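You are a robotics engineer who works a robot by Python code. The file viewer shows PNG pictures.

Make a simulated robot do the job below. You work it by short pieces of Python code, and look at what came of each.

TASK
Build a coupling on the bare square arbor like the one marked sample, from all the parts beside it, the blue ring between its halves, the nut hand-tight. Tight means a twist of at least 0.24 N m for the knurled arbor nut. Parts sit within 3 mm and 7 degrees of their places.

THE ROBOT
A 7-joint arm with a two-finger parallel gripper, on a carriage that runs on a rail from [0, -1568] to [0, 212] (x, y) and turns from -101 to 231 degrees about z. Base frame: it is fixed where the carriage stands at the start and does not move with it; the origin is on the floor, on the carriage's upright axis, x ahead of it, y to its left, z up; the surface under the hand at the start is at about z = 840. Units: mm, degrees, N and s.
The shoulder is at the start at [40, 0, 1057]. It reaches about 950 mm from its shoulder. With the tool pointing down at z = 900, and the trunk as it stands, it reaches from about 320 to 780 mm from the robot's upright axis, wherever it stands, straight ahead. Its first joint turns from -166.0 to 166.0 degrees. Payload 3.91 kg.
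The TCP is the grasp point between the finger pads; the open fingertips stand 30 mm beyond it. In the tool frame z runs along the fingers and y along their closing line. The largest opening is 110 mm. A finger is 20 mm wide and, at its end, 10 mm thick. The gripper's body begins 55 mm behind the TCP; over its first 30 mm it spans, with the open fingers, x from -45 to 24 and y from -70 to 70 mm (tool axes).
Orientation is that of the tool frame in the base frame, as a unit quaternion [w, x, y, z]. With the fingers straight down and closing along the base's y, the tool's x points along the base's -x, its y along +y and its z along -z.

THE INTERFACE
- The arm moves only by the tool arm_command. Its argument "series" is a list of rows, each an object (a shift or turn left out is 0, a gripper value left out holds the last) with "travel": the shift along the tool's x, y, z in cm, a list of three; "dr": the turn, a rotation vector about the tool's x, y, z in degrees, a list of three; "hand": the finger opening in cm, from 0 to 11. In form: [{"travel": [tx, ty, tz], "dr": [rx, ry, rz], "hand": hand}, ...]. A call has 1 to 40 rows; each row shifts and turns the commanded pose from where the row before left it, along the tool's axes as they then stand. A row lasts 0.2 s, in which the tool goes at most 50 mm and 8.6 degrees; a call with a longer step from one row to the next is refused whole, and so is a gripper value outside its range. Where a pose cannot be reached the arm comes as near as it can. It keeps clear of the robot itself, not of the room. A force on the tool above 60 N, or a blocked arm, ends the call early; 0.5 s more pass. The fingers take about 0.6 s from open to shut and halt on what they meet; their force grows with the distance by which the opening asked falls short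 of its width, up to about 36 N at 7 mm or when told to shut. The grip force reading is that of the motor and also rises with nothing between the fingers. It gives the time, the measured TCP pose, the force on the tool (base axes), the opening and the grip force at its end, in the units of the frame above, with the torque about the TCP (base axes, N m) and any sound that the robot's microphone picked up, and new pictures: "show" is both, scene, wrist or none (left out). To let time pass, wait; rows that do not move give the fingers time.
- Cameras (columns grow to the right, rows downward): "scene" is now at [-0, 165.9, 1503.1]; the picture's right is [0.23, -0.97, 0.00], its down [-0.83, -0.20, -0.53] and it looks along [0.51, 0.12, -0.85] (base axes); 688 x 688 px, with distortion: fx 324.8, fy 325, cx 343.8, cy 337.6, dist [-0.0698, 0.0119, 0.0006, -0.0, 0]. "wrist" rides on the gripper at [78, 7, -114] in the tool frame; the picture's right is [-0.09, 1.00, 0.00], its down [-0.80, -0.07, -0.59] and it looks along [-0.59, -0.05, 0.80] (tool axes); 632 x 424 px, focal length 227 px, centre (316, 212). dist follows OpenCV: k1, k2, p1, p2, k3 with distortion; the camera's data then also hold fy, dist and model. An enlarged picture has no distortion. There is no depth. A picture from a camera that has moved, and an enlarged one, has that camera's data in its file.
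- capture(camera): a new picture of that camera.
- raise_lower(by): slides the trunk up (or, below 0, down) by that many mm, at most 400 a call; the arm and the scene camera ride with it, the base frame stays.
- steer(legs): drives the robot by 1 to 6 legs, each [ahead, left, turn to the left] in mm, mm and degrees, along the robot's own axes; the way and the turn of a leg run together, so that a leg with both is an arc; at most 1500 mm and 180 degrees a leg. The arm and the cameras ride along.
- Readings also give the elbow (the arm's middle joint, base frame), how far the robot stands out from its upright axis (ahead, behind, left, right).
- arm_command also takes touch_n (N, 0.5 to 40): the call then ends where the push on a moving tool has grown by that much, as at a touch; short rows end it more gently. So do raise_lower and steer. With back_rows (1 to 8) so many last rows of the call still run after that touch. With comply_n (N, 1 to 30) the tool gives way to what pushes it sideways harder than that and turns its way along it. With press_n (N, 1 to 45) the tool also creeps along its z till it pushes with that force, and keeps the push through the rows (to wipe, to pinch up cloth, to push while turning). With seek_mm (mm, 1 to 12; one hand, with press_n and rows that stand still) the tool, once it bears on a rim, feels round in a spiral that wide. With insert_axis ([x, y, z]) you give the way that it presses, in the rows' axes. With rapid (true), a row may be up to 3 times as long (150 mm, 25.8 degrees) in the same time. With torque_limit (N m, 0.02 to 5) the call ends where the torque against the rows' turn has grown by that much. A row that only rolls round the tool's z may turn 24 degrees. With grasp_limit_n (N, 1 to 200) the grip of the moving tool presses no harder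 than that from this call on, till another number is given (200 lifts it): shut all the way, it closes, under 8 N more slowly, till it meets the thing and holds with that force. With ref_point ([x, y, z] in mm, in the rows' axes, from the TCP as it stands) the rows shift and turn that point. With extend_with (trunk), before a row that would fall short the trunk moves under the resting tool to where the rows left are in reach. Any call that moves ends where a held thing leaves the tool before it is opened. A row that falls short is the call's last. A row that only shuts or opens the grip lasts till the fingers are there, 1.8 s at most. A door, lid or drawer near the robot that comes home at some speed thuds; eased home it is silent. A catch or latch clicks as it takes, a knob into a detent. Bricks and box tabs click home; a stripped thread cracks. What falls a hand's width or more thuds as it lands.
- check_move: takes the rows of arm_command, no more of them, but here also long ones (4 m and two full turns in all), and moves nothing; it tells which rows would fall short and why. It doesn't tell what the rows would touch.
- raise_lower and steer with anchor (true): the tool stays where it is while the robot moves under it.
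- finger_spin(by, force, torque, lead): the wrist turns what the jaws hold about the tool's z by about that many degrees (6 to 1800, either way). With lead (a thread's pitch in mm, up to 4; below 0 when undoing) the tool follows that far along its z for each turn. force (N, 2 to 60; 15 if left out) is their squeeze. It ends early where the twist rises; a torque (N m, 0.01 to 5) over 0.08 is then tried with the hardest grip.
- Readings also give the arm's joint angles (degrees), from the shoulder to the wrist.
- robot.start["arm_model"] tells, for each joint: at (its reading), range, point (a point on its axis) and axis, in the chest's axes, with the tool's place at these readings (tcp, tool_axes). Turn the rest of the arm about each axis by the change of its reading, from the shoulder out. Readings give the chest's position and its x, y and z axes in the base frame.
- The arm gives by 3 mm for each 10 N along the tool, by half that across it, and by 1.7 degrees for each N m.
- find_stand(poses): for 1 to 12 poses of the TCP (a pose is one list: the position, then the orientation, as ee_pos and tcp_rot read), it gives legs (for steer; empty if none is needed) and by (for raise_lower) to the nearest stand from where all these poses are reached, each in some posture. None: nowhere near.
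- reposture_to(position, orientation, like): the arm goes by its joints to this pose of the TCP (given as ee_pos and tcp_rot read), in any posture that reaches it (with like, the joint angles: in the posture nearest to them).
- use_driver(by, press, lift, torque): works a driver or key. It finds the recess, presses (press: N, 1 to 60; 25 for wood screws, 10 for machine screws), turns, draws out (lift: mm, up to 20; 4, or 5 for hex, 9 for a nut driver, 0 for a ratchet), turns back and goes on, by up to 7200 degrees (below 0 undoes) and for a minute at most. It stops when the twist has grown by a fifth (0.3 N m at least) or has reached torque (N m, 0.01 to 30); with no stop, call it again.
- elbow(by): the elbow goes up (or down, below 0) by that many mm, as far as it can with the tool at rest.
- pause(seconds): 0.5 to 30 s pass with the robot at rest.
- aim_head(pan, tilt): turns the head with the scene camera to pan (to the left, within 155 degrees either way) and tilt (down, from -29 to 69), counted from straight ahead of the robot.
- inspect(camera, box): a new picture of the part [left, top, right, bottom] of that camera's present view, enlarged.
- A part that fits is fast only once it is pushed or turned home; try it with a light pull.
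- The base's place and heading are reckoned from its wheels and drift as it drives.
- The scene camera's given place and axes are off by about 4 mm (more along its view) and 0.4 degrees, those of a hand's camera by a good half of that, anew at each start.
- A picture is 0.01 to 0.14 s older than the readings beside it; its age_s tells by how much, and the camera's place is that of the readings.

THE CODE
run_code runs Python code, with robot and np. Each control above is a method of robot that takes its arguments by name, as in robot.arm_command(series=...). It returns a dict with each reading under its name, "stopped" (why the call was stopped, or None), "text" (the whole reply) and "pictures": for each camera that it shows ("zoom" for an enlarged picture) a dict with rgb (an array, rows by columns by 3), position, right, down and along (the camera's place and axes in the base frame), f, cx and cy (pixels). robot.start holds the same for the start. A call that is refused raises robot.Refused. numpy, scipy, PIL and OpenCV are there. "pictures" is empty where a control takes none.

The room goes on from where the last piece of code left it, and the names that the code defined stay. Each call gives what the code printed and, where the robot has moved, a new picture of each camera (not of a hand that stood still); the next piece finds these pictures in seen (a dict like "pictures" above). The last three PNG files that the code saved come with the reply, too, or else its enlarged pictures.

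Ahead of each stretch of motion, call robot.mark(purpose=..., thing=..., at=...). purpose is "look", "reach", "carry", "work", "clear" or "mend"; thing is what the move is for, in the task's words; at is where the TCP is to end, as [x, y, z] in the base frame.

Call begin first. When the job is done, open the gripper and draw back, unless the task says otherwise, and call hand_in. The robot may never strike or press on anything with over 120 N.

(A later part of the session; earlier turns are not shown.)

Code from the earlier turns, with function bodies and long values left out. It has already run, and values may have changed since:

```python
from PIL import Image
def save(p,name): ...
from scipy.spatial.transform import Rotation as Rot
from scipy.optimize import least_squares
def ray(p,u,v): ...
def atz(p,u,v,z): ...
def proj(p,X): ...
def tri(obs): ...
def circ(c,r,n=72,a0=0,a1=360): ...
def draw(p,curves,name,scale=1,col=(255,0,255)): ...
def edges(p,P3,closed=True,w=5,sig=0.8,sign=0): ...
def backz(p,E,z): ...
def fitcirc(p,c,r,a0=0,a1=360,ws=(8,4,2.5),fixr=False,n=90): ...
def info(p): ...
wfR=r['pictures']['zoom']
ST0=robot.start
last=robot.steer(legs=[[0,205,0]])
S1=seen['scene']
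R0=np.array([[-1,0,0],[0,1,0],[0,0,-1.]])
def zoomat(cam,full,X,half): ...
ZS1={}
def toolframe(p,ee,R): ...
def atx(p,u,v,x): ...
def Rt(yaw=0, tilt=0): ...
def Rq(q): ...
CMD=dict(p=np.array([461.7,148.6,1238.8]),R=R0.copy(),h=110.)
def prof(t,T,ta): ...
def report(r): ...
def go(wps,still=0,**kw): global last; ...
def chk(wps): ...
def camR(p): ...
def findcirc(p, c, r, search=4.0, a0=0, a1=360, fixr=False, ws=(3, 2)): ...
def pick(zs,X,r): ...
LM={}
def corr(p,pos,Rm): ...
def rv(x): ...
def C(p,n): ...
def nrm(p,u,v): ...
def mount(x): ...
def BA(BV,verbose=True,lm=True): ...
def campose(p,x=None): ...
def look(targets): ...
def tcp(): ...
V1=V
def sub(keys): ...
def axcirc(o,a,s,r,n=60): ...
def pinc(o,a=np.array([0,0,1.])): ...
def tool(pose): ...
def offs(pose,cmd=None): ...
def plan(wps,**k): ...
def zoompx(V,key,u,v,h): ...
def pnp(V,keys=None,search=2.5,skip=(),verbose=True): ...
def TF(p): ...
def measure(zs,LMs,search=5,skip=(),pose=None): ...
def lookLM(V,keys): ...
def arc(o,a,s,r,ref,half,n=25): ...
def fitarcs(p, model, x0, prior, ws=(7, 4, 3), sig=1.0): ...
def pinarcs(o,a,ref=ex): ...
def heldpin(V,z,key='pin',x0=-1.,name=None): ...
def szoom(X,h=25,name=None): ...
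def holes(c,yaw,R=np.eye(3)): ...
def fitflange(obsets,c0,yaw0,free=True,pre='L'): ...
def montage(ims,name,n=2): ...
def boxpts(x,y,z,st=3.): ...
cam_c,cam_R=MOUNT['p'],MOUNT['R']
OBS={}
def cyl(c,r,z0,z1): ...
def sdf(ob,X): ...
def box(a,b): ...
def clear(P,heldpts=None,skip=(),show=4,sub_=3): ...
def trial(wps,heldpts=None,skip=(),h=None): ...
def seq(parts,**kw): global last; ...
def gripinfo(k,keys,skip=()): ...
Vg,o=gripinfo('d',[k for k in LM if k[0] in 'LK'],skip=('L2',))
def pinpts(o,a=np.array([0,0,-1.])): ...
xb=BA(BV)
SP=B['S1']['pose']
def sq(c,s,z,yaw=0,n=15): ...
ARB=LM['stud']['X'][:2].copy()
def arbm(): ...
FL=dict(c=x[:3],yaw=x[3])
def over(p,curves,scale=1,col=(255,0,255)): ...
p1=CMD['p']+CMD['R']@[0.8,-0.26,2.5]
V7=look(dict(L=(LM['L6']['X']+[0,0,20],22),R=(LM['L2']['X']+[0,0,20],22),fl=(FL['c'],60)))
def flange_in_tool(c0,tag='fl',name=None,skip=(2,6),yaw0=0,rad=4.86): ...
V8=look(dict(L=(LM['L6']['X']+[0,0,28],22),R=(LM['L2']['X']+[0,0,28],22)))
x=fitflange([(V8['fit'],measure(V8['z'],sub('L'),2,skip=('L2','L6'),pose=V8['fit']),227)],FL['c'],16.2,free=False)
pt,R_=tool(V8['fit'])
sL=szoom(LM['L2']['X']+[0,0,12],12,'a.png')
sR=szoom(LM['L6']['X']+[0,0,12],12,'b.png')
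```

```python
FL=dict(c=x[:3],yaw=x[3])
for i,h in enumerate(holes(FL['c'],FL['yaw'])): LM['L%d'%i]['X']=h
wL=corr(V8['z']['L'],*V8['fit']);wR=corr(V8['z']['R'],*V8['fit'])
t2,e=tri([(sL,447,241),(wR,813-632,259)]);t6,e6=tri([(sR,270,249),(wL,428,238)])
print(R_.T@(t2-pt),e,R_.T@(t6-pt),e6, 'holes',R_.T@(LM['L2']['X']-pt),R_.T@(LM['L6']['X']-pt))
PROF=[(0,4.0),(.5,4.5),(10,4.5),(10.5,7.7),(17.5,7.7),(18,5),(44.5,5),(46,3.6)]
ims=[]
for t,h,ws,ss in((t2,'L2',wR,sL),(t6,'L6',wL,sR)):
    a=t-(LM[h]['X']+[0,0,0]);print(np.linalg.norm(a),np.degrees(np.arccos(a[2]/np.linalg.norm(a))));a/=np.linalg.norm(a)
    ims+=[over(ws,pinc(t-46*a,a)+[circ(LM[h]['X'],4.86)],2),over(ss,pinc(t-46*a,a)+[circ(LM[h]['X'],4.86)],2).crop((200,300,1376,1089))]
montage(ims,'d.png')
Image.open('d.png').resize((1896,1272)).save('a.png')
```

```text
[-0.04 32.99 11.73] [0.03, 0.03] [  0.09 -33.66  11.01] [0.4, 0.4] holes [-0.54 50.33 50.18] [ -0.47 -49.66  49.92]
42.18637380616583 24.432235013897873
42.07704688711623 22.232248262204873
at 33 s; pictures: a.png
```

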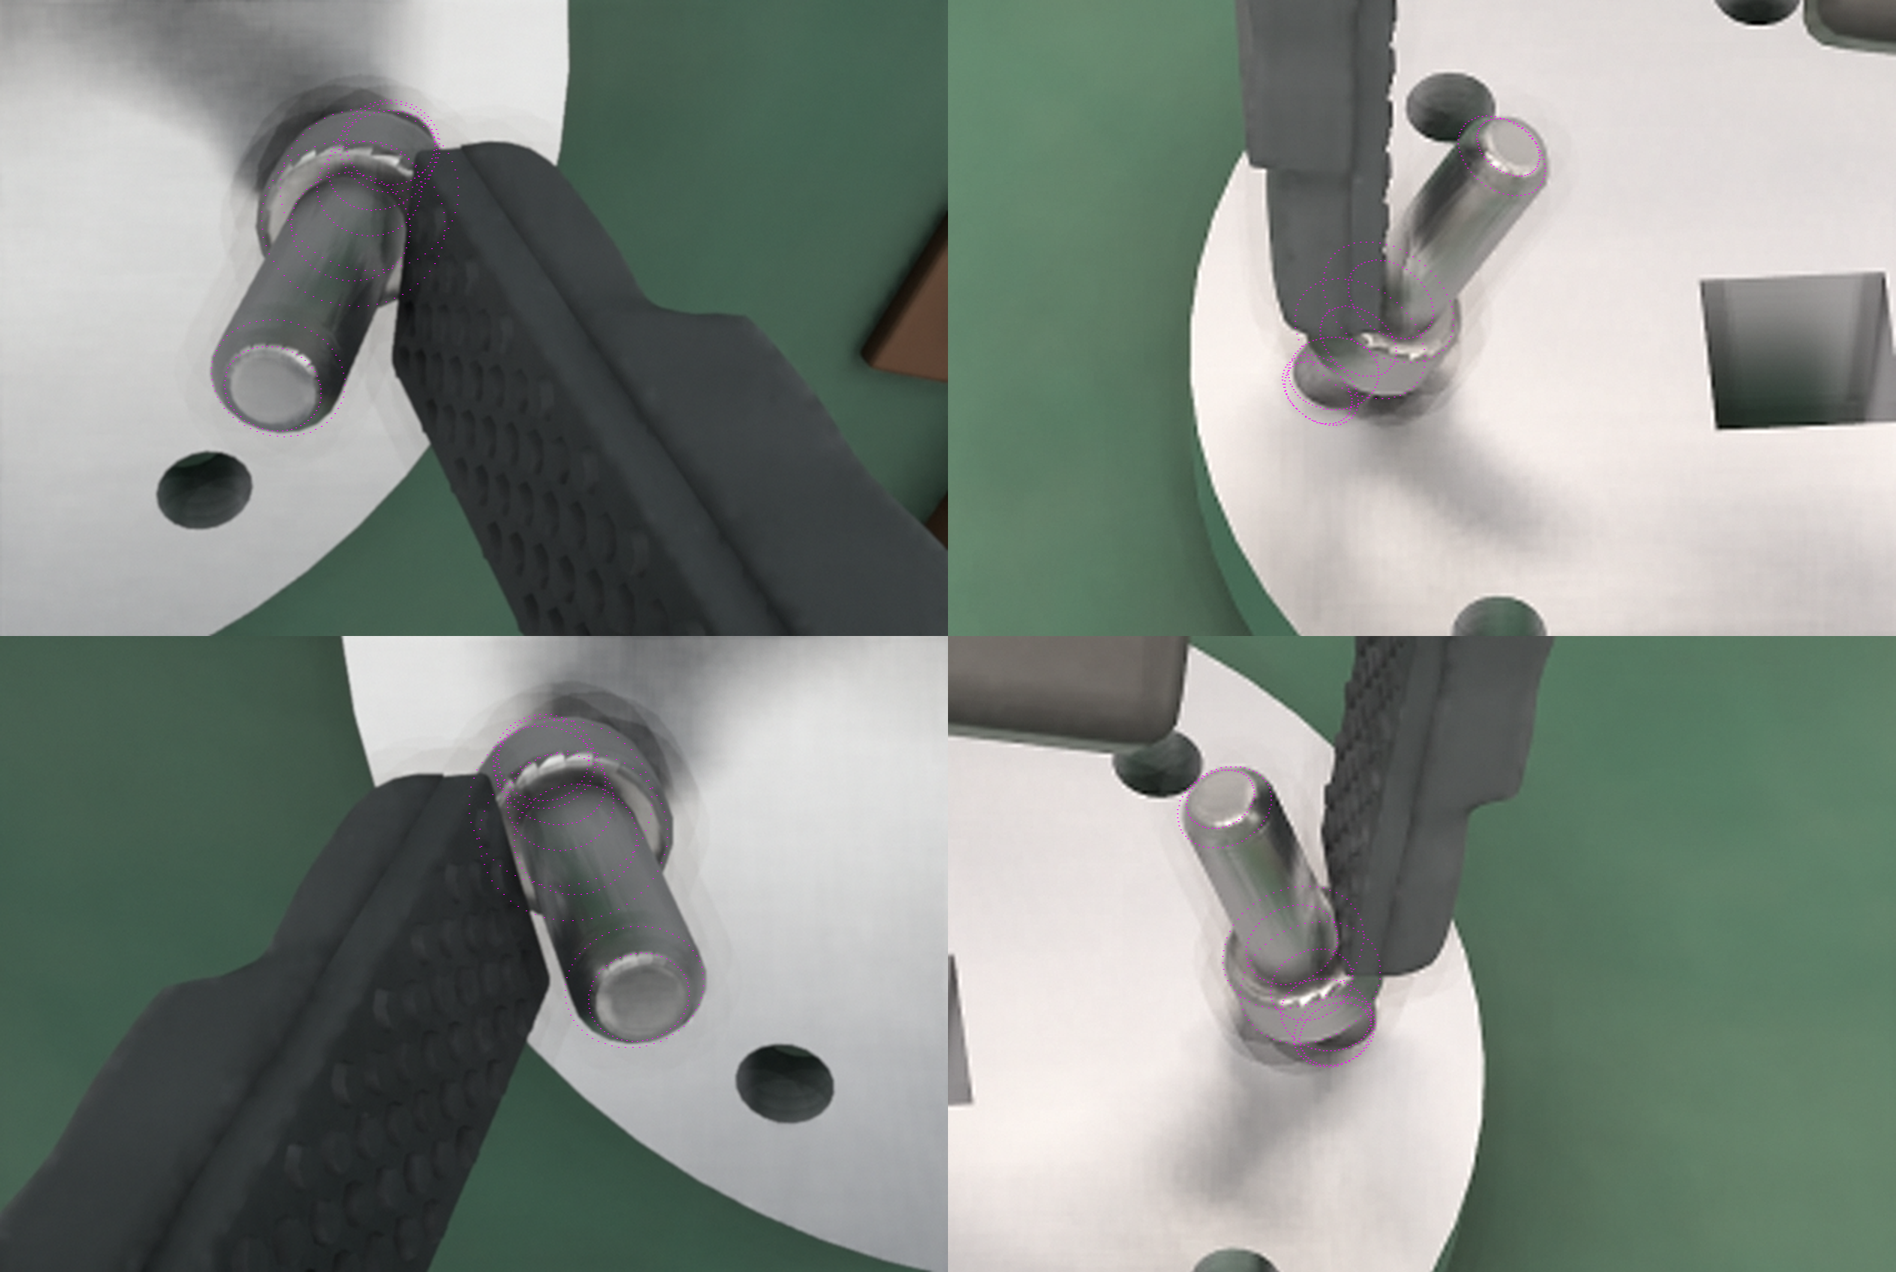

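```python
robot.mark(purpose='mend',thing='the two tilted pins',at=CMD['p'].tolist())
seq([110,'s'])
V9=look(dict(L=(LM['L6']['X']+[0,0,22],22),R=(LM['L2']['X']+[0,0,22],22)))
Image.fromarray(np.hstack([V9['z'][k]['rgb'] for k in 'LR'])).save('a.png')
s9=szoom(FL['c'],35,'b.png')
```

```text
t 34.2 ee [481.2, 413.0, 923.2] d [ 1.3  -0.27  1.5 ] dR [ 0.13 -0.1  -0.17] F [-0.1, 0.6, 0.2] M [0.04, 0.01, 0.0] open 109.5 0.2 q [-30.3, 29.2, -6.3, 108.9, 4.6, 42.0, 5.2]  
  > mean force: [0.0, -0.16, 0.06]
  > joints allow a turn about the tool's z of: [210.0, -230.0]
at 34 s; pictures: scene, wrist, a.png, b.png
```

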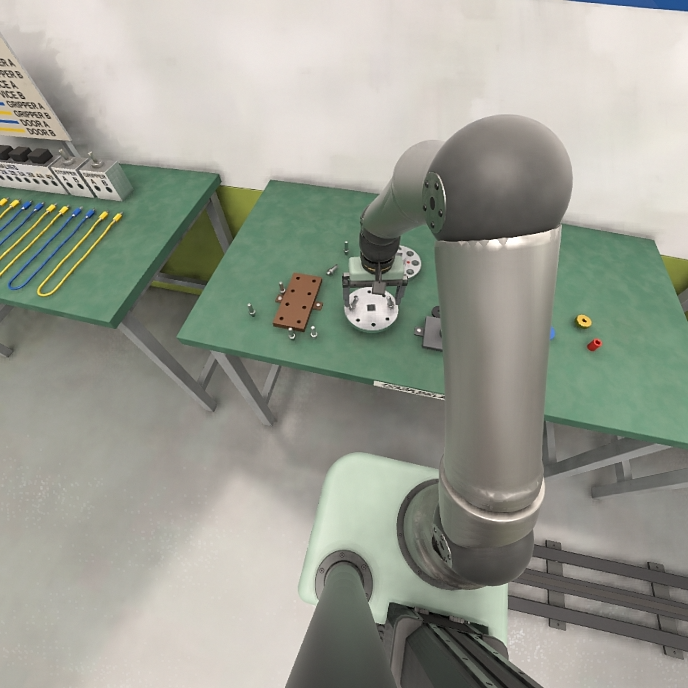

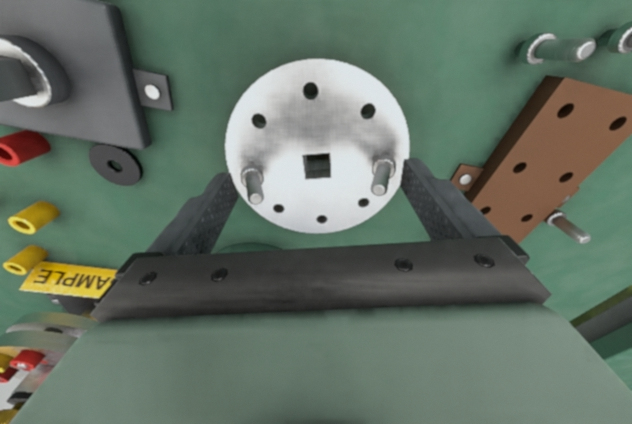

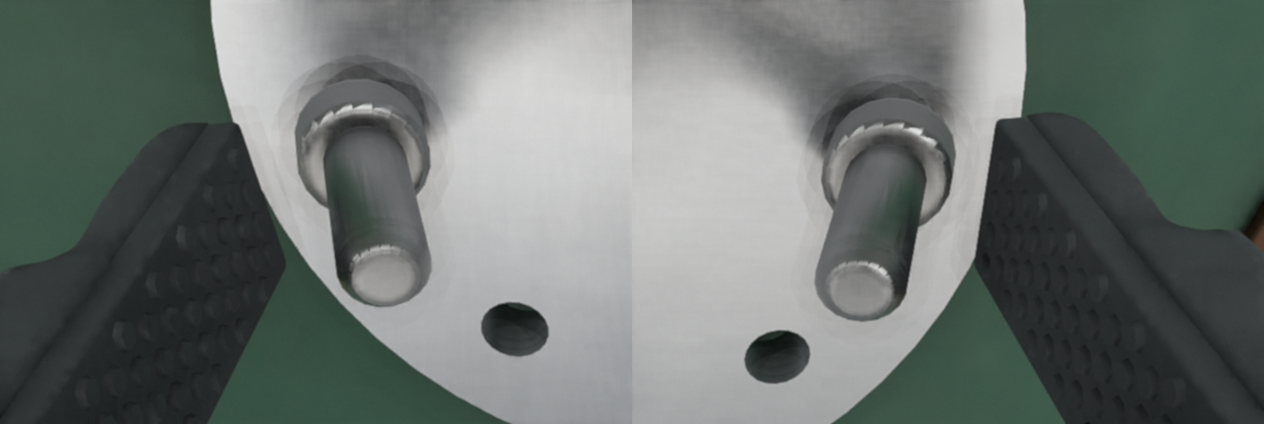

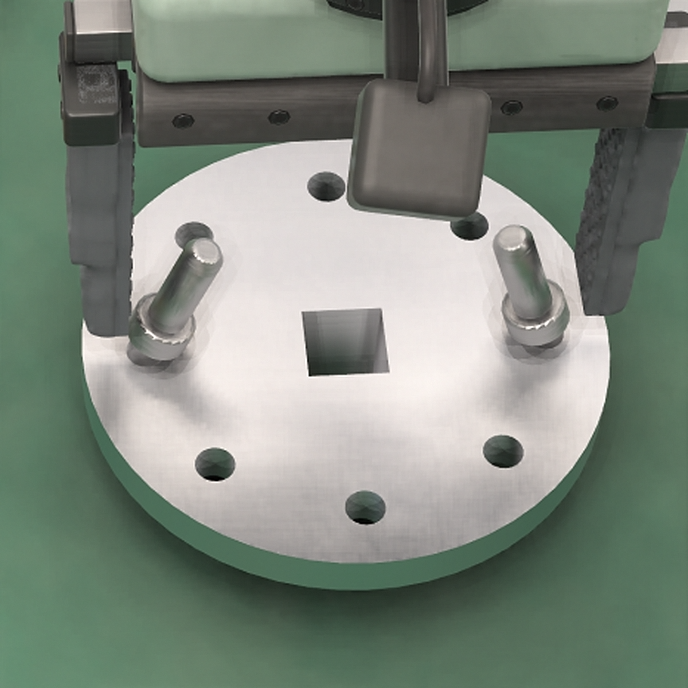

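```python
V9['fit']=V8['fit'];wL=corr(V9['z']['L'],*V9['fit']);wR=corr(V9['z']['R'],*V9['fit'])
t2,e=tri([(s9,203,251),(wR,861-632,288)]);t6,e6=tri([(s9,512,238),(wL,385,274)])
print(R_.T@(t2-pt),e,R_.T@(t6-pt),e6)
ims=[]
for t,h,ws in((t6,'L6',wL),(t2,'L2',wR)):
    a=t-(LM[h]['X']);L_=np.linalg.norm(a);th=np.arccos(a[2]/L_);a/=L_
    out=LM[h]['X']-FL['c'];out/=np.linalg.norm(out);u=out-a*(out@a);u/=np.linalg.norm(u)
    print(L_,np.degrees(th),'collar edge',R_.T@(t-28*a+7.5*u-pt),'shaft root',R_.T@(t-28*a+5*u-pt))
    ims+=[np.array(over(ws,pinc(t-46*a,a),1))]
Image.fromarray(np.hstack(ims)).save('a.png')
```

```text
[ 0.29 36.8  10.18] [0.24, 0.24] [ -1.13 -37.55  12.1 ] [0.35, 0.35]
39.71877474774281 17.63551439421667 collar edge [ -0.7  -53.23  36.48] shaft root [ -0.68 -50.85  37.24]
42.23830817931735 18.88070631922607 collar edge [-0.22 52.88 34.29] shaft root [-0.23 50.51 35.09]
at 34 s; pictures: a.png
```

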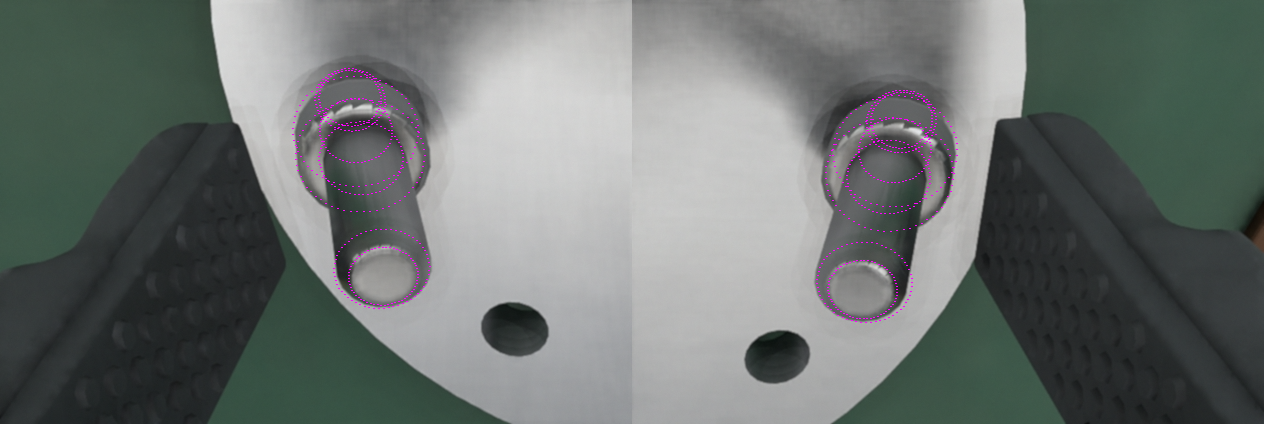

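```python
p0=CMD['p'].copy()
robot.mark(purpose='mend',thing='the two tilted pins',at=[*FL['c'][:2],934])
seq([[dict(p=p0+[0,0,28],v=80)],34,[dict(p=p0+[0,0,11.5],v=50,ta=.3)],44,50,56,61,66,'s'])
V10=look(dict(L=(LM['L6']['X']+[0,0,22],22),R=(LM['L2']['X']+[0,0,22],22)))
Image.fromarray(np.hstack([V10['z'][k]['rgb'] for k in 'LR'])).save('a.png')
s9=szoom(FL['c'],35,'b.png')
```

```text
t 38.4 ee [478.1, 413.5, 934.4] d [-1.8   0.23  1.2 ] dR [ 0.13 -0.1  -0.17] F [0.6, -0.3, 0.3] M [0.04, 0.04, -0.01] open 65.9 0.0 q [-30.3, 28.1, -6.2, 108.6, 4.3, 43.4, 5.5]  
  > mean force: [-0.1, -0.09, 0.09]
  > joints allow a turn about the tool's z of: [210.0, -230.0]
at 38 s; pictures: scene, wrist, a.png, b.png
```

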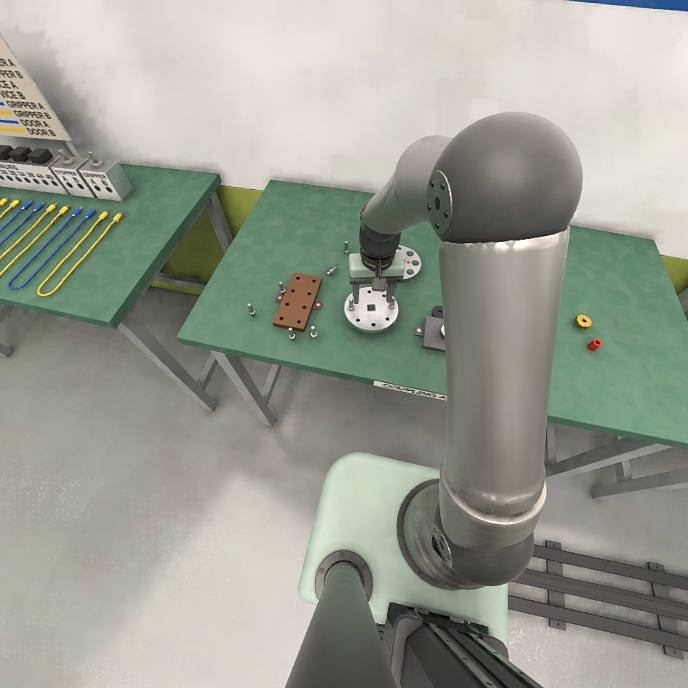

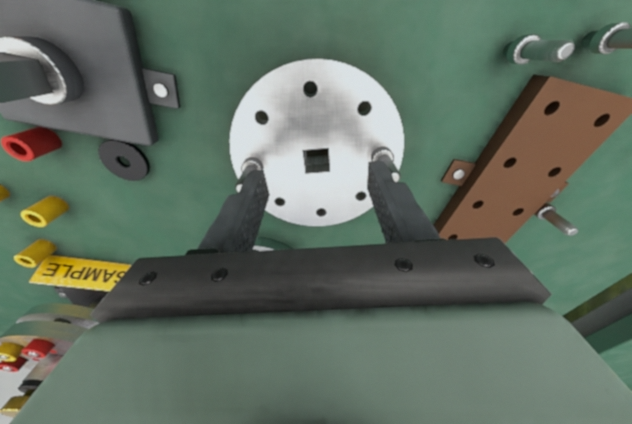

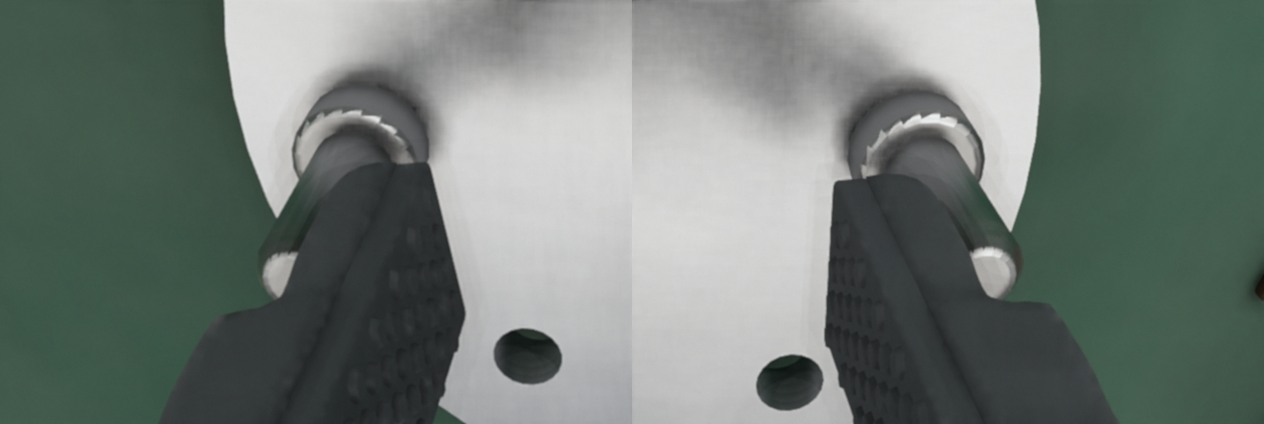

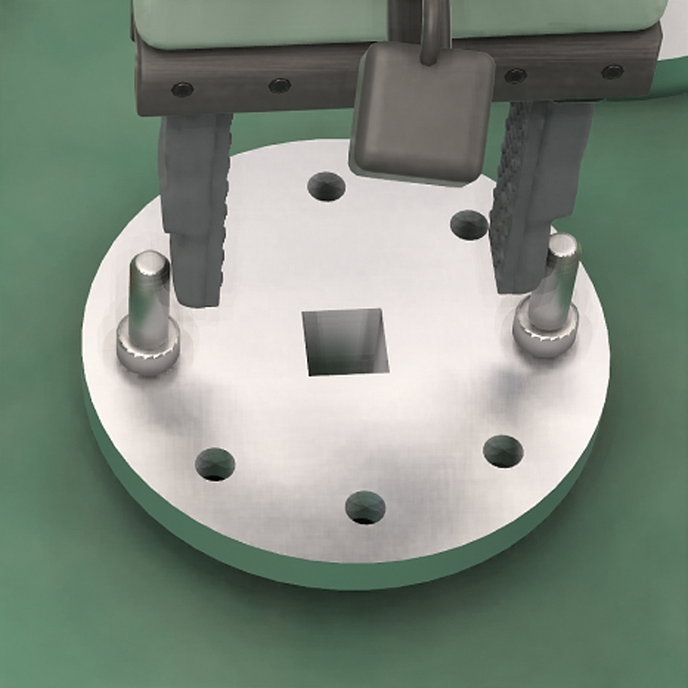

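```python
V10['pose']=campose(V10['full']);pnp(V10,[k for k in LM if k[0] in 'Kr' or k in('scL','washer')])
pt,R_=tool(V10['fit']);print(pt)
S1c=corr(S1,*SP)
def edgesbox(x,y,z,n=25):
    L=[]
    for a in x:
        for b in y: L.append(np.c_[np.full(n,a),np.full(n,b),np.linspace(*z,n)])
        for c in z: L.append(np.c_[np.full(n,a),np.linspace(*y,n),np.full(n,c)])
    for b in y:
        for c in z: L.append(np.c_[np.linspace(*x,n),np.full(n,b),np.full(n,c)])
    return np.vstack(L)
g1=szoom(pt+[0,0,70],58)
cur=[edgesbox((-24,24),(-62,62),(-70,-55))@R_.T+pt,circ(pt+[0,0,135],40),circ(pt+[0,0,205],45),edgesbox((-10,10),(33,43),(12,30))@R_.T+pt]
over(g1,cur,2).save('a.png')
# body in the wrist picture, tool frame
Wt=TF(V10['full'])
def aty(p,u,v,y):
    o,d=ray(p,u,v);return o+d*(y-o[1])/d[1]
zoompx(V10,'bl',140,275,50);zoompx(V10,'br',500,265,50)
Image.fromarray(np.hstack([V10['z'][k]['rgb'] for k in('bl','br')])).save('b.png')
te=szoom([318,330,840],58,'c.png')
```

```text
pnp {'washer': 1.1, 'scL': 0.5, 'K1': 0.3, 'K2': 0.1, 'K3': 0.4, 'K4': 0.2, 'K5': 0.2, 'K6': 0.0, 'K7': 0.1} corr [-1.47 -1.23  0.09 -0.02 -0.01  0.  ] 
  true-cmd [-0.06 -0.18  0.93] [ 0.15 -0.   -0.08]
[479.85 413.09 934.13]
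at 38 s; pictures: a.png, b.png, c.png
```

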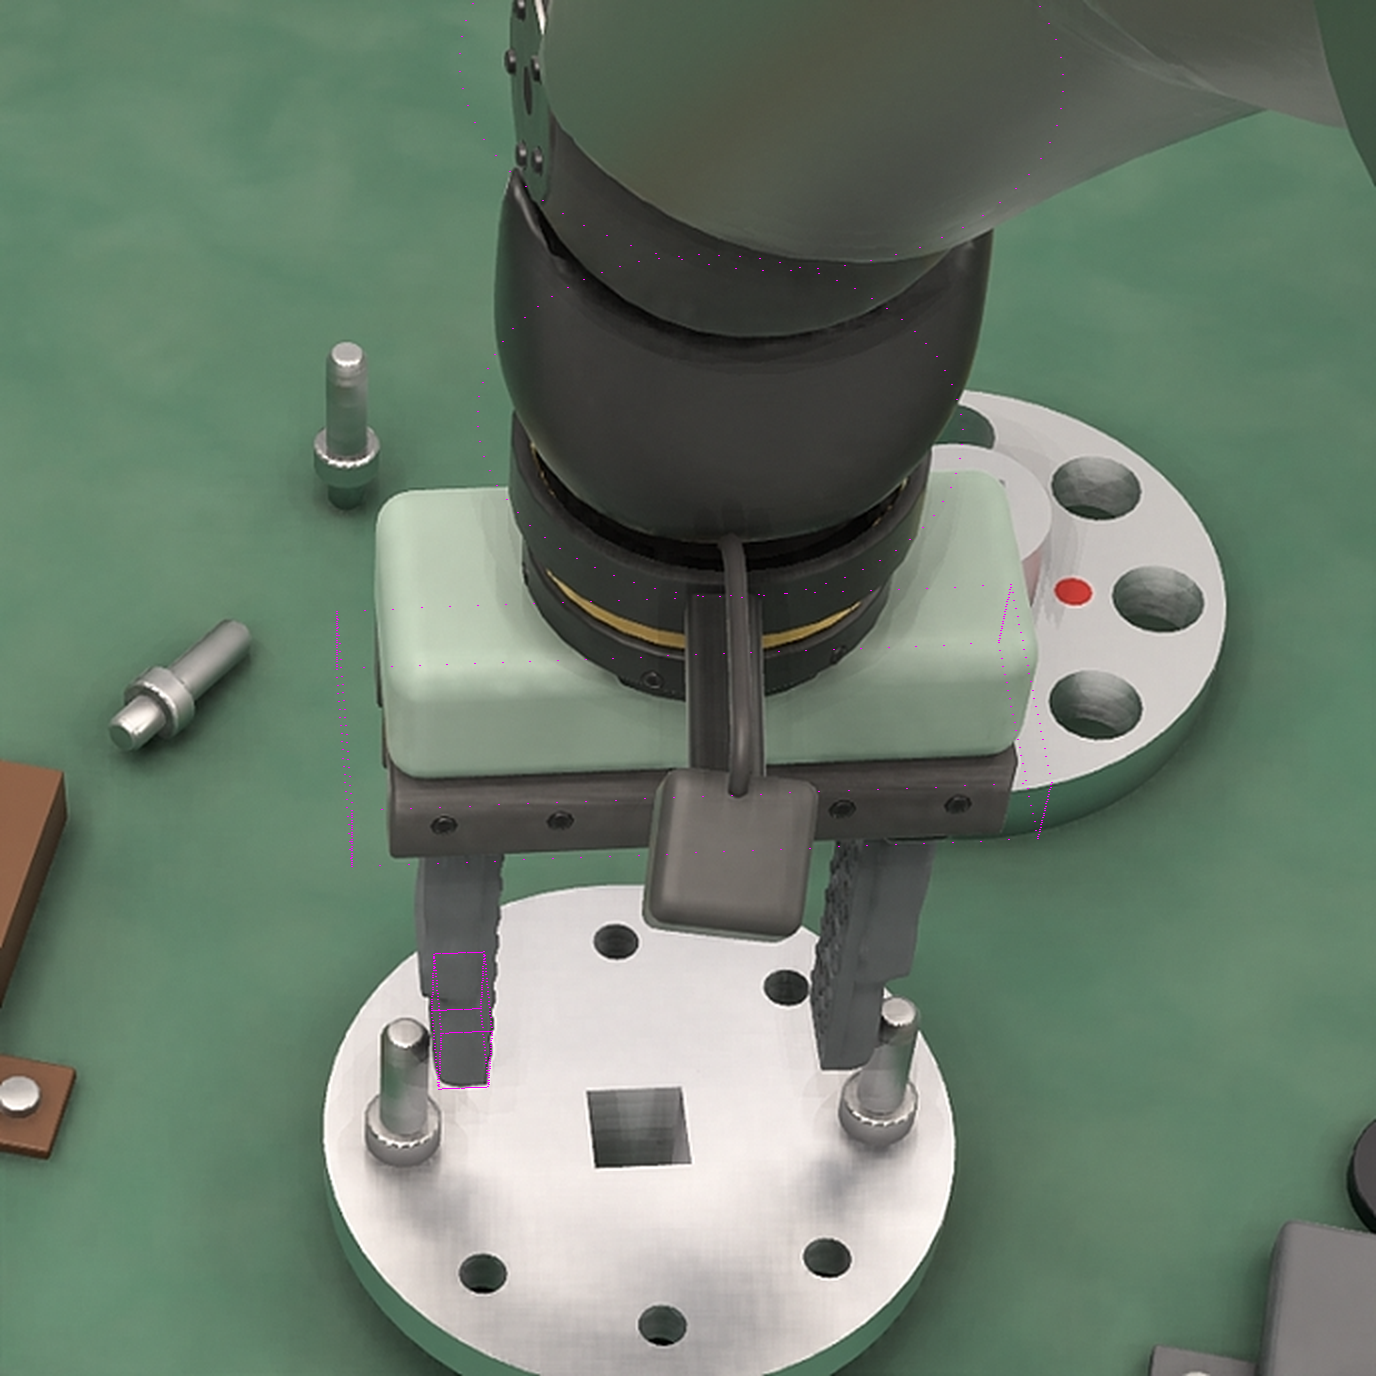

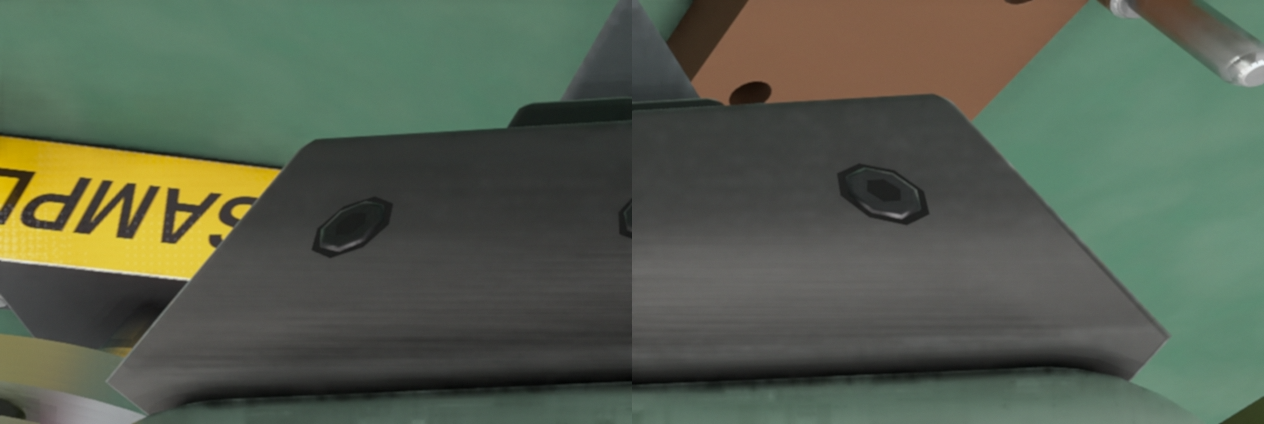

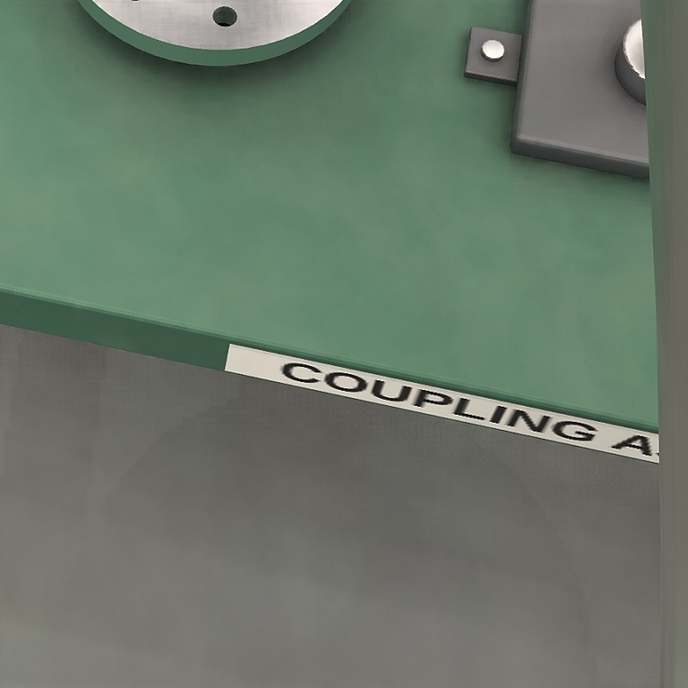

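```python
print('edge',[atz(te,*uv,839) for uv in((5,293),(230,338),(650,426))])
T=TF(V1['z']['fing'])
for uv in[(451,96),(490,91),(525,92),(548,108),(568,160),(581,219)]: print('R',atx(T,*uv,9.6)-[0,28.9/2,0])
T=TF(Vg['z']['pin'])
for uv in[(349,153),(415,146),(445,160),(462,215),(469,279),(512,282),(528,340),(542,420)]: print('R',atx(T,*uv,9.6)-[0,8.8/2,0])
T=TF(wfR)
for uv in[(193,66),(245,61),(275,75),(340,155),(405,163),(480,253),(632,390)]: print('R',atx(T,*uv,9.6)-[0,55,0])
c,rr,e,E=fitcirc(s9,[*FL['c'][:2],873.15],66,ws=(5,3));print('top rim',c,rr,e)
for z in(857,858,859,860): c2,r2,e,E=fitcirc(s9,[*c[:2],z],rr,130,230,ws=(5,3),fixr=True);print(z,c2-c,e)
su=C(ZS1['upper'],'S1');cU=np.mean([LM['U%d'%i]['X'] for i in(1,2,3,5,6,7)],0);print(cU)
vu=C(V1['z']['upper'],'V1')
for z in(876,878,880,882):
    print(z,[np.round(np.r_[findcirc(p,[*cU[:2],z],21,3)[0][:2]-cU[:2],findcirc(p,[*cU[:2],z],21,3)[1:3]],2) for p in(su,vu)])
def Rs_(phi,th,up):
    z=np.array([np.cos(np.radians(th))*np.cos(np.radians(phi)),np.cos(np.radians(th))*np.sin(np.radians(phi)),-np.sin(np.radians(th))])
    n=np.array([np.sin(np.radians(th))*np.cos(np.radians(phi)),np.sin(np.radians(th))*np.sin(np.radians(phi)),np.cos(np.radians(th))])
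    y=n*up;return np.stack([np.cross(y,z),y,z],1)
def longrows(poses):
    p,R=CMD['p'],CMD['R'];rows=[]
    for q,Q in poses:
        rows.append(dict(travel=(R.T@(q-p)/10).tolist(),dr=np.degrees(Rot.from_matrix(R.T@Q).as_rotvec()).tolist()));p,R=np.array(q,float),Q
    return rows
def pickpose(phi,th,m,h,gap,up=-1):
    R=Rs_(phi,th,up);n=R[:,1]*up;u=np.array([np.cos(np.radians(phi)),np.sin(np.radians(phi)),0])
    Bp=np.array([*FL['c'][:2],858.1])-66*u
    return Bp+(m-30)*R[:,2]+(h/2-gap)*n,R
def placepose(phi,z,m,up=-1):
    R=Rs_(phi,0,up);return np.array([*ARB,z])+(m-30-66)*R[:,2],R
for up in(-1,1):
  for phi in(-30,-15,0,16,35):
    g,R=pickpose(phi,17,17,66,1.5,up);a,Ra=placepose(phi-16.2,1000,17,up);b,_=placepose(phi-16.2,900,17,up)
    rows=longrows([(CMD['p']+[0,0,40],CMD['R']),(g-40*R[:,2]+[0,0,60],R),(g-30*R[:,2],R),(g,R),(g+[0,0,110],Rs_(phi,0,up)),(a,Ra),(b,Ra)])
    print(up,phi,robot.check_move(series=rows)['text'])
```

```text
edge [array([309.32, 460.74, 839.  ]), array([310.32, 371.86, 839.  ]), array([310.53, 212.21, 839.  ])]
R [ 9.6   0.85 30.18]
R [ 9.6   4.98 30.66]
R [ 9.6   8.54 29.77]
R [ 9.6  10.37 25.6 ]
R [ 9.6  10.73 14.15]
R [ 9.6  10.25  2.96]
R [ 9.6   0.78 29.9 ]
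R [ 9.6   7.76 30.36]
R [ 9.6  10.61 26.49]
R [ 9.6  11.28 14.31]
R [ 9.6  10.84  2.27]
R [ 9.6  14.53  1.23]
R [ 9.6  14.74 -8.23]
R [  9.6   14.39 -19.41]
R [ 9.6   0.67 29.95]
R [ 9.6   7.55 30.25]
R [ 9.6  9.7 25.4]
R [9.6  9.15 3.88]
R [ 9.6  15.04  1.11]
R [  9.6   14.02 -16.82]
R [  9.6   15.7  -37.35]
top rim [481.47 413.04 873.15] 65.90052665773035 0.0401212838068048
857 [ -0.44   0.45 -16.15] 0.2926369235445563
858 [  2.05   0.37 -15.15] 0.03722526111132396
859 [  1.35   0.15 -14.15] 0.035543727359140576
860 [  0.73   0.09 -13.15] 0.03284792282734372
[669.18 373.01 855.16]
876 [array([ 3.31,  0.04, 21.09,  0.09]), array([ 2.66, -1.64, 21.41,  0.12])]
878 [array([ 1.2 ,  0.02, 21.02,  0.09]), array([ 0.91, -0.56, 21.15,  0.11])]
880 [array([-0.92,  0.01, 20.95,  0.08]), array([-0.85,  0.53, 20.88,  0.12])]
882 [array([-3.03, -0.  , 20.89,  0.08]), array([-2.61,  1.61, 20.62,  0.12])]
-1 -30 every row is in reach
-1 -15 would fall short: row 6, 7 (row 6: joint 4 at its end (1 is at the shoulder); short by 75.0 mm and 7.0 degrees; another posture of the arm reaches the last pose; with extend_with the robot looks for a place from which the rows are in reach)
-1 0 would fall short: row 2, 3, 5, 6, 7 (row 2: joint 4 at its end (1 is at the shoulder); short by 16.0 mm and 14.0 degrees; the last pose is in reach with the trunk moved by -400.0 mm; with extend_with the robot looks for a place from which the rows are in reach)
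-1 16 would fall short: row 2, 3, 4, 5, 6, 7 (row 2: joint 4 at its end (1 is at the shoulder); short by 35.0 mm and 35.0 degrees; the last pose is in reach with the trunk moved by -450.0 mm; with extend_with the robot looks for a place from which the rows are in reach)
-1 35 would fall short: row 2, 3, 4, 5, 6, 7 (row 2: joint 4 at its end (1 is at the shoulder); short by 44.0 mm and 49.0 degrees; the last pose is in reach with the trunk moved by -400.0 mm; with extend_with the robot looks for a place from which the rows are in reach)
1 -30 every row is in reach
1 -15 would fall short: row 6, 7 (row 6: joint 4 at its end (1 is at the shoulder); short by 76.0 mm and 7.0 degrees; another posture of the arm reaches the last pose; with extend_with the robot looks for a place from which the rows are in reach)
1 0 would fall short: row 2, 3, 4, 5, 6, 7 (row 2: joint 4 at its end (1 is at the shoulder); short by 44.0 mm and 49.0 degrees; the last pose is in reach with the trunk moved by -450.0 mm; with extend_with the robot looks for a place from which the rows are in reach)
1 16 would fall short: row 2, 3, 4, 5, 6, 7 (row 2: joint 4 at its end (1 is at the shoulder); short by 44.0 mm and 44.0 degrees; the last pose is in reach with the trunk moved by -450.0 mm; with extend_with the robot looks for a place from which the rows are in reach)
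1 35 would fall short: row 2, 3, 4, 5, 6, 7 (row 2: joint 4 at its end (1 is at the shoulder); short by 36.0 mm and 32.0 degrees; the last pose is in reach with the trunk moved by -400.0 mm; with extend_with the robot looks for a place from which the rows are in reach)
at 38 s; pictures: scene, wrist
```

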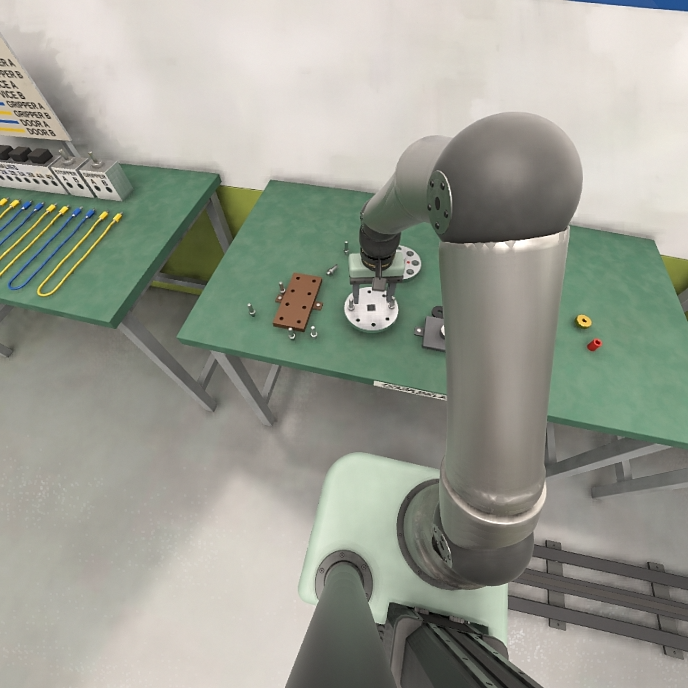

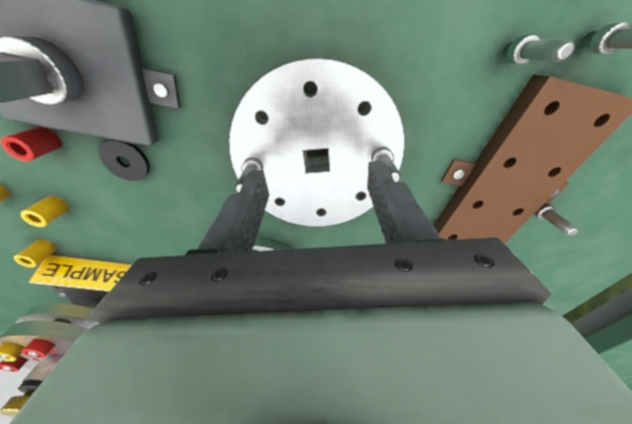

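```python
AM=ST0['arm_model'];CH=np.array([0.3,204.8,1057.4])
def fk(q):
    Rr=np.eye(3);t=np.zeros(3);pts=[]
    for i in range(7):
        P0=np.array(AM['point'][i]);pts.append(Rr@P0+t+CH)
        Ri=Rot.from_rotvec(np.radians(q[i]-AM['at'][i])*np.array(AM['axis'][i])).as_matrix()
        t=Rr@(P0-Ri@P0)+t;Rr=Rr@Ri
    return Rr@np.array(AM['tcp'])+t+CH,Rr@np.array(AM['tool_axes']).T,pts
print(fk(last['joint angles'])[0],last['ee_pos'],fk(last['joint angles'])[2][3],last['elbow'])
LO,HI=np.array(AM['range']).T
def ik(p,R,q0,w=.02):
    def res(q):
        a,b,_=fk(q);return np.r_[a-p,np.degrees(Rot.from_matrix(b@R.T).as_rotvec())*3,(q-q0)*w]
    s=least_squares(res,np.clip(q0,LO+.1,HI-.1),bounds=(LO,HI));return s.x,np.abs(s.fun[:6]).max()
def track(poses,n=6):
    q=np.array(last['joint angles'],float);p,R=CMD['p'],CMD['R']
    for p1,R1 in poses:
        for s in np.linspace(0,1,n+1)[1:]:
            q,e=ik(p+(p1-p)*s,Rot.from_rotvec(s*Rot.from_matrix(R1@R.T).as_rotvec()).as_matrix()@R,q)
        p,R=p1,R1;print('  q',q.round(0),'err',round(e,1),'elbow',fk(q)[2][3].round(0),'wrist',fk(q)[2][5].round(0))
def pickpose(phi,th,m,h,gap,up=-1):
    R=Rs_(phi,th,up);n=R[:,1]*up;u=np.array([np.cos(np.radians(phi)),np.sin(np.radians(phi)),0])
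    Bp=np.array([*FL['c'][:2],861.1])-66*u
    return Bp+(m-30)*R[:,2]+(h/2-gap)*n,R
up=-1
for phi in(-30,-27,-24,-21):
    g,R=pickpose(phi,15,22,60,1.7,up);a,Ra=placepose(phi-16.15,1000,22,up);b,_=placepose(phi-16.15,900,22,up)
    ps=[(CMD['p']+[0,0,30],CMD['R']),(g-40*R[:,2]+[0,0,60],R),(g-30*R[:,2],R),(g,R),(g+[0,0,110],Rs_(phi,0,up)),(a,Ra),(b,Ra),(b-35*Ra[:,2],Ra)]
    print(up,phi,robot.check_move(series=longrows(ps))['text'])
    if phi in(-30,-27): track(ps)
```

```text
[480.35 413.21 934.78] [478.1, 413.5, 934.4] [ 225.53  308.29 1374.87] [225.8, 307.9, 1375.9]
-1 -30 every row is in reach
  q [-31.  25.  -6. 107.   4.  47.   6.] err 0.0 elbow [ 212.  301. 1384.] wrist [ 480.  413. 1168.]
  q [-88.  40. -28. 126. -73.  61.  67.] err 0.0 elbow [  66.  472. 1329.] wrist [ 218.  565. 1014.]
  q [-86.  50. -27. 124. -74.  57.  75.] err 0.0 elbow [  79.  514. 1278.] wrist [227. 560. 951.]
  q [-83.  51. -29. 124. -78.  54.  77.] err 0.0 elbow [  94.  519. 1268.] wrist [252. 546. 944.]
  q [-90.  44. -36. 126. -80.  68.  72.] err 0.0 elbow [  62.  493. 1307.] wrist [ 246.  549. 1001.]
  q [-83.  43. -42. 141. -82.  64.  82.] err 0.0 elbow [ 101.  478. 1317.] wrist [ 267.  423. 1000.]
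  q [-78.  61. -33. 135. -78.  60.  94.] err 0.0 elbow [ 134.  539. 1216.] wrist [267. 423. 900.]
  q [-81.  59. -30. 135. -72.  63.  91.] err 0.0 elbow [ 113.  540. 1226.] wrist [242. 449. 900.]
-1 -27 every row is in reach
  q [-31.  25.  -6. 107.   4.  47.   6.] err 0.0 elbow [ 212.  301. 1384.] wrist [ 480.  413. 1168.]
  q [-89.  39. -29. 129. -77.  60.  70.] err 0.0 elbow [  64.  467. 1334.] wrist [ 211.  551. 1014.]
  q [-86.  49. -27. 127. -79.  56.  79.] err 0.0 elbow [  76.  512. 1282.] wrist [220. 547. 951.]
  q [-84.  51. -29. 126. -83.  54.  81.] err 0.0 elbow [  92.  517. 1271.] wrist [245. 533. 944.]
  q [-90.  44. -36. 128. -84.  67.  75.] err 0.0 elbow [  60.  489. 1312.] wrist [ 239.  537. 1001.]
  q [-83.  42. -42. 143. -86.  64.  86.] err 0.0 elbow [  99.  476. 1320.] wrist [ 256.  413. 1000.]
  q [-78.  61. -33. 138. -82.  60.  98.] err 0.0 elbow [ 134.  539. 1216.] wrist [256. 413. 900.]
  q [-81.  59. -30. 138. -76.  63.  95.] err 0.0 elbow [ 111.  540. 1226.] wrist [231. 437. 900.]
-1 -24 every row is in reach
-1 -21 would fall short: row 6 (row 6: joint 4 at its end (1 is at the shoulder); short by 13.0 mm and 1.0 degrees; another posture of the arm reaches the last pose; with extend_with the robot looks for a place from which the rows are in reach)
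at 38 s; pictures: scene, wrist
```

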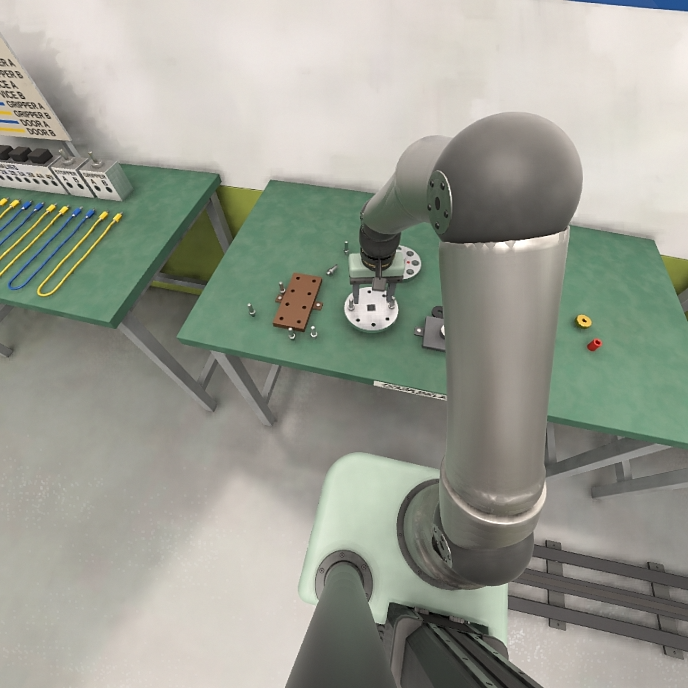

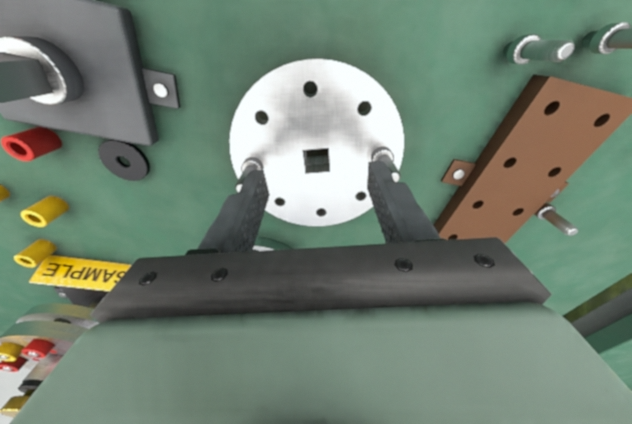

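```python
FP=np.vstack([boxpts((-10,10),(0,10.5),(2,30),2),boxpts((-10,10),(0,15.5),(-55,2),3)])
WR=np.vstack([np.c_[circ([0,0,0],45,24)[:,:2],np.full(24,z)] for z in np.arange(-250,-105,15)])
BODY=np.vstack([boxpts((-45,24),(-58,58),(-110,-55),5),boxpts((-16,16),(-16,16),(-35,12),5)@cam_R.T+cam_c,WR])
OBS['table']=box([309,-220,800],[980,860,840.1])
OBS['lower']=cyl(FL['c'],66,861.1,873.2);OBS['lhub']=cyl(FL['c'],21,840,862)
OBS['in2']=cyl(LM['L2']['X'],5.,872,909.2);OBS['in6']=cyl(LM['L6']['X'],5.,872,909.2)
def clear(P,heldpts=None,skip=(),show=5,sub_=2):
    res={};Q=[]
    for i in range(len(P)-1):
        for s in np.arange(sub_)/sub_:
            Q.append((P[i][0]*(1-s)+P[i+1][0]*s,Rot.from_rotvec(s*Rot.from_matrix(P[i+1][1]@P[i][1].T).as_rotvec()).as_matrix()@P[i][1],P[i][2]*(1-s)+P[i+1][2]*s))
    Q.append(P[-1])
    for p,R,h in Q:
        F=FP+[0,h/2,0];parts=dict(finger=np.vstack([F,F*[1,-1,1]]),body=BODY)
        if heldpts is not None: parts['held']=heldpts
        for nm,X in parts.items():
            Xw=X@R.T+p
            for k,ob in OBS.items():
                if k in skip or (nm,k) in skip: continue
                if sdf(ob,p[None])[0]>(300 if nm=='body' else 170): continue
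                d=sdf(ob,Xw).min();res[(nm,k)]=min(res.get((nm,k),1e9),d)
    print('clearance',[(k,round(float(v),1)) for k,v in sorted(res.items(),key=lambda t:t[1])[:show]])
    return min(res.values())
PHI=-28;gL,RL=pickpose(PHI,15,22,60,2.0,-1);print(gL)
pre=gL-30*RL[:,2]
wp=[dict(p=CMD['p']+[0,0,30],v=100),dict(p=pre-25*RL[:,2]+[0,0,35],R=RL,h=60,ov=.25,w=36),dict(p=pre+[0,0,2],v=60,ov=.7)]
trial(wp);chk(wp)
clear([(pre,RL,60),(gL,RL,60)],show=7,sub_=6)
```

```text
[422.22 444.62 890.22]
clearance [(('finger', 'in2'), 1.4), (('finger', 'in6'), 1.7), (('finger', 'lower'), 8.2), (('finger', 'table'), 13.0), (('body', 'pinc'), 17.0)]
21 every row is in reach
clearance [(('finger', 'lower'), 2.0), (('finger', 'table'), 3.2), (('body', 'colc'), 8.3), (('body', 'table'), 8.3), (('body', 'pinc'), 10.9), (('finger', 'in2'), 21.2), (('finger', 'lhub'), 24.3)]
at 38 s; pictures: scene, wrist
```

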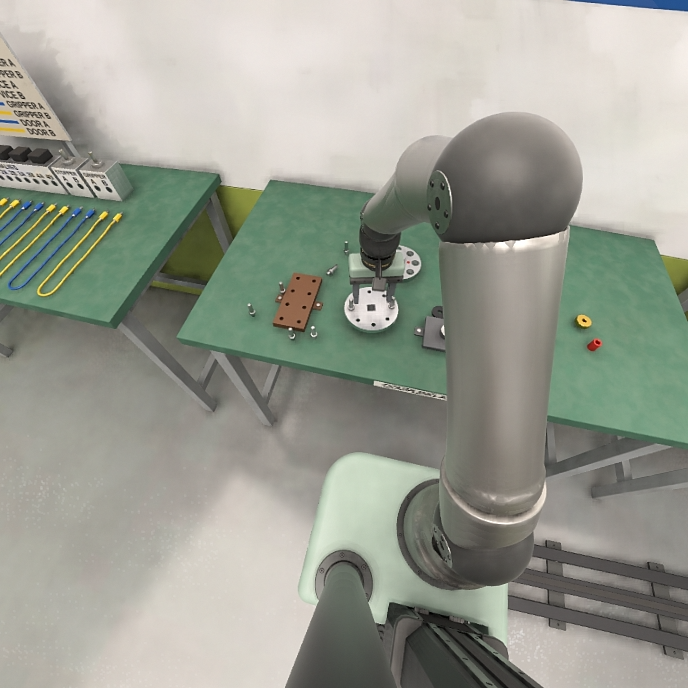

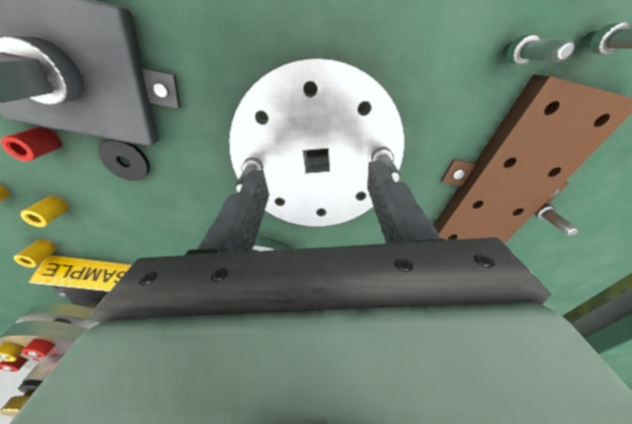

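```python
wp=[dict(p=CMD['p']+[0,0,36],v=100,h=60),dict(p=pre-25*RL[:,2]+[0,0,40],R=RL,ov=.25,w=36),dict(p=pre+[0,0,2],v=60,ov=.6)]
rows,P=plan(wp)
if clear(P[2:])>6:
    robot.mark(purpose='reach',thing='lower half, by its rim',at=gL.tolist())
    seq([wp]);print(last['elbow'])
    V11=look(dict(lo=(CMD['p']+CMD['R']@[0,30,40],28),fl=(FL['c'],80)))
    pt,R_=tool(V11['pose']);print('true-cmd',offs(V11['pose']))
    cur=[circ(FL['c'],66,200),circ(FL['c']-[0,0,12],66,200),circ([*FL['c'][:2],840.1],21,80),edgesbox((-10,10),(30,40),(2,30))@R_.T+pt]
    over(corr(V11['z']['lo'],*V11['pose']),cur,2).save('a.png');over(corr(V11['z']['fl'],*V11['pose']),cur,2).save('b.png')
```

```text
clearance [(('finger', 'lower'), 8.2), (('finger', 'table'), 13.0), (('finger', 'in2'), 16.5), (('body', 'pinc'), 17.0), (('body', 'table'), 18.1)]
t 43.1 ee [397.0, 459.9, 901.0] d [0.36 1.68 1.02] dR [ 0.03 -0.08 -0.02] F [1.3, 0.7, -1.1] M [0.02, 0.0, -0.01] open 59.6 0.1 q [-88.6, 49.4, -29.5, 125.7, -76.1, 54.8, 76.5]  
  > joints allow a turn about the tool's z of: [100.0, -250.0]
[66.9, 515.4, 1279.1]
true-cmd (array([-0.01,  1.23,  0.26]), array([0.13, 0.02, 0.01]))
at 43 s; pictures: scene, wrist, a.png, b.png
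```

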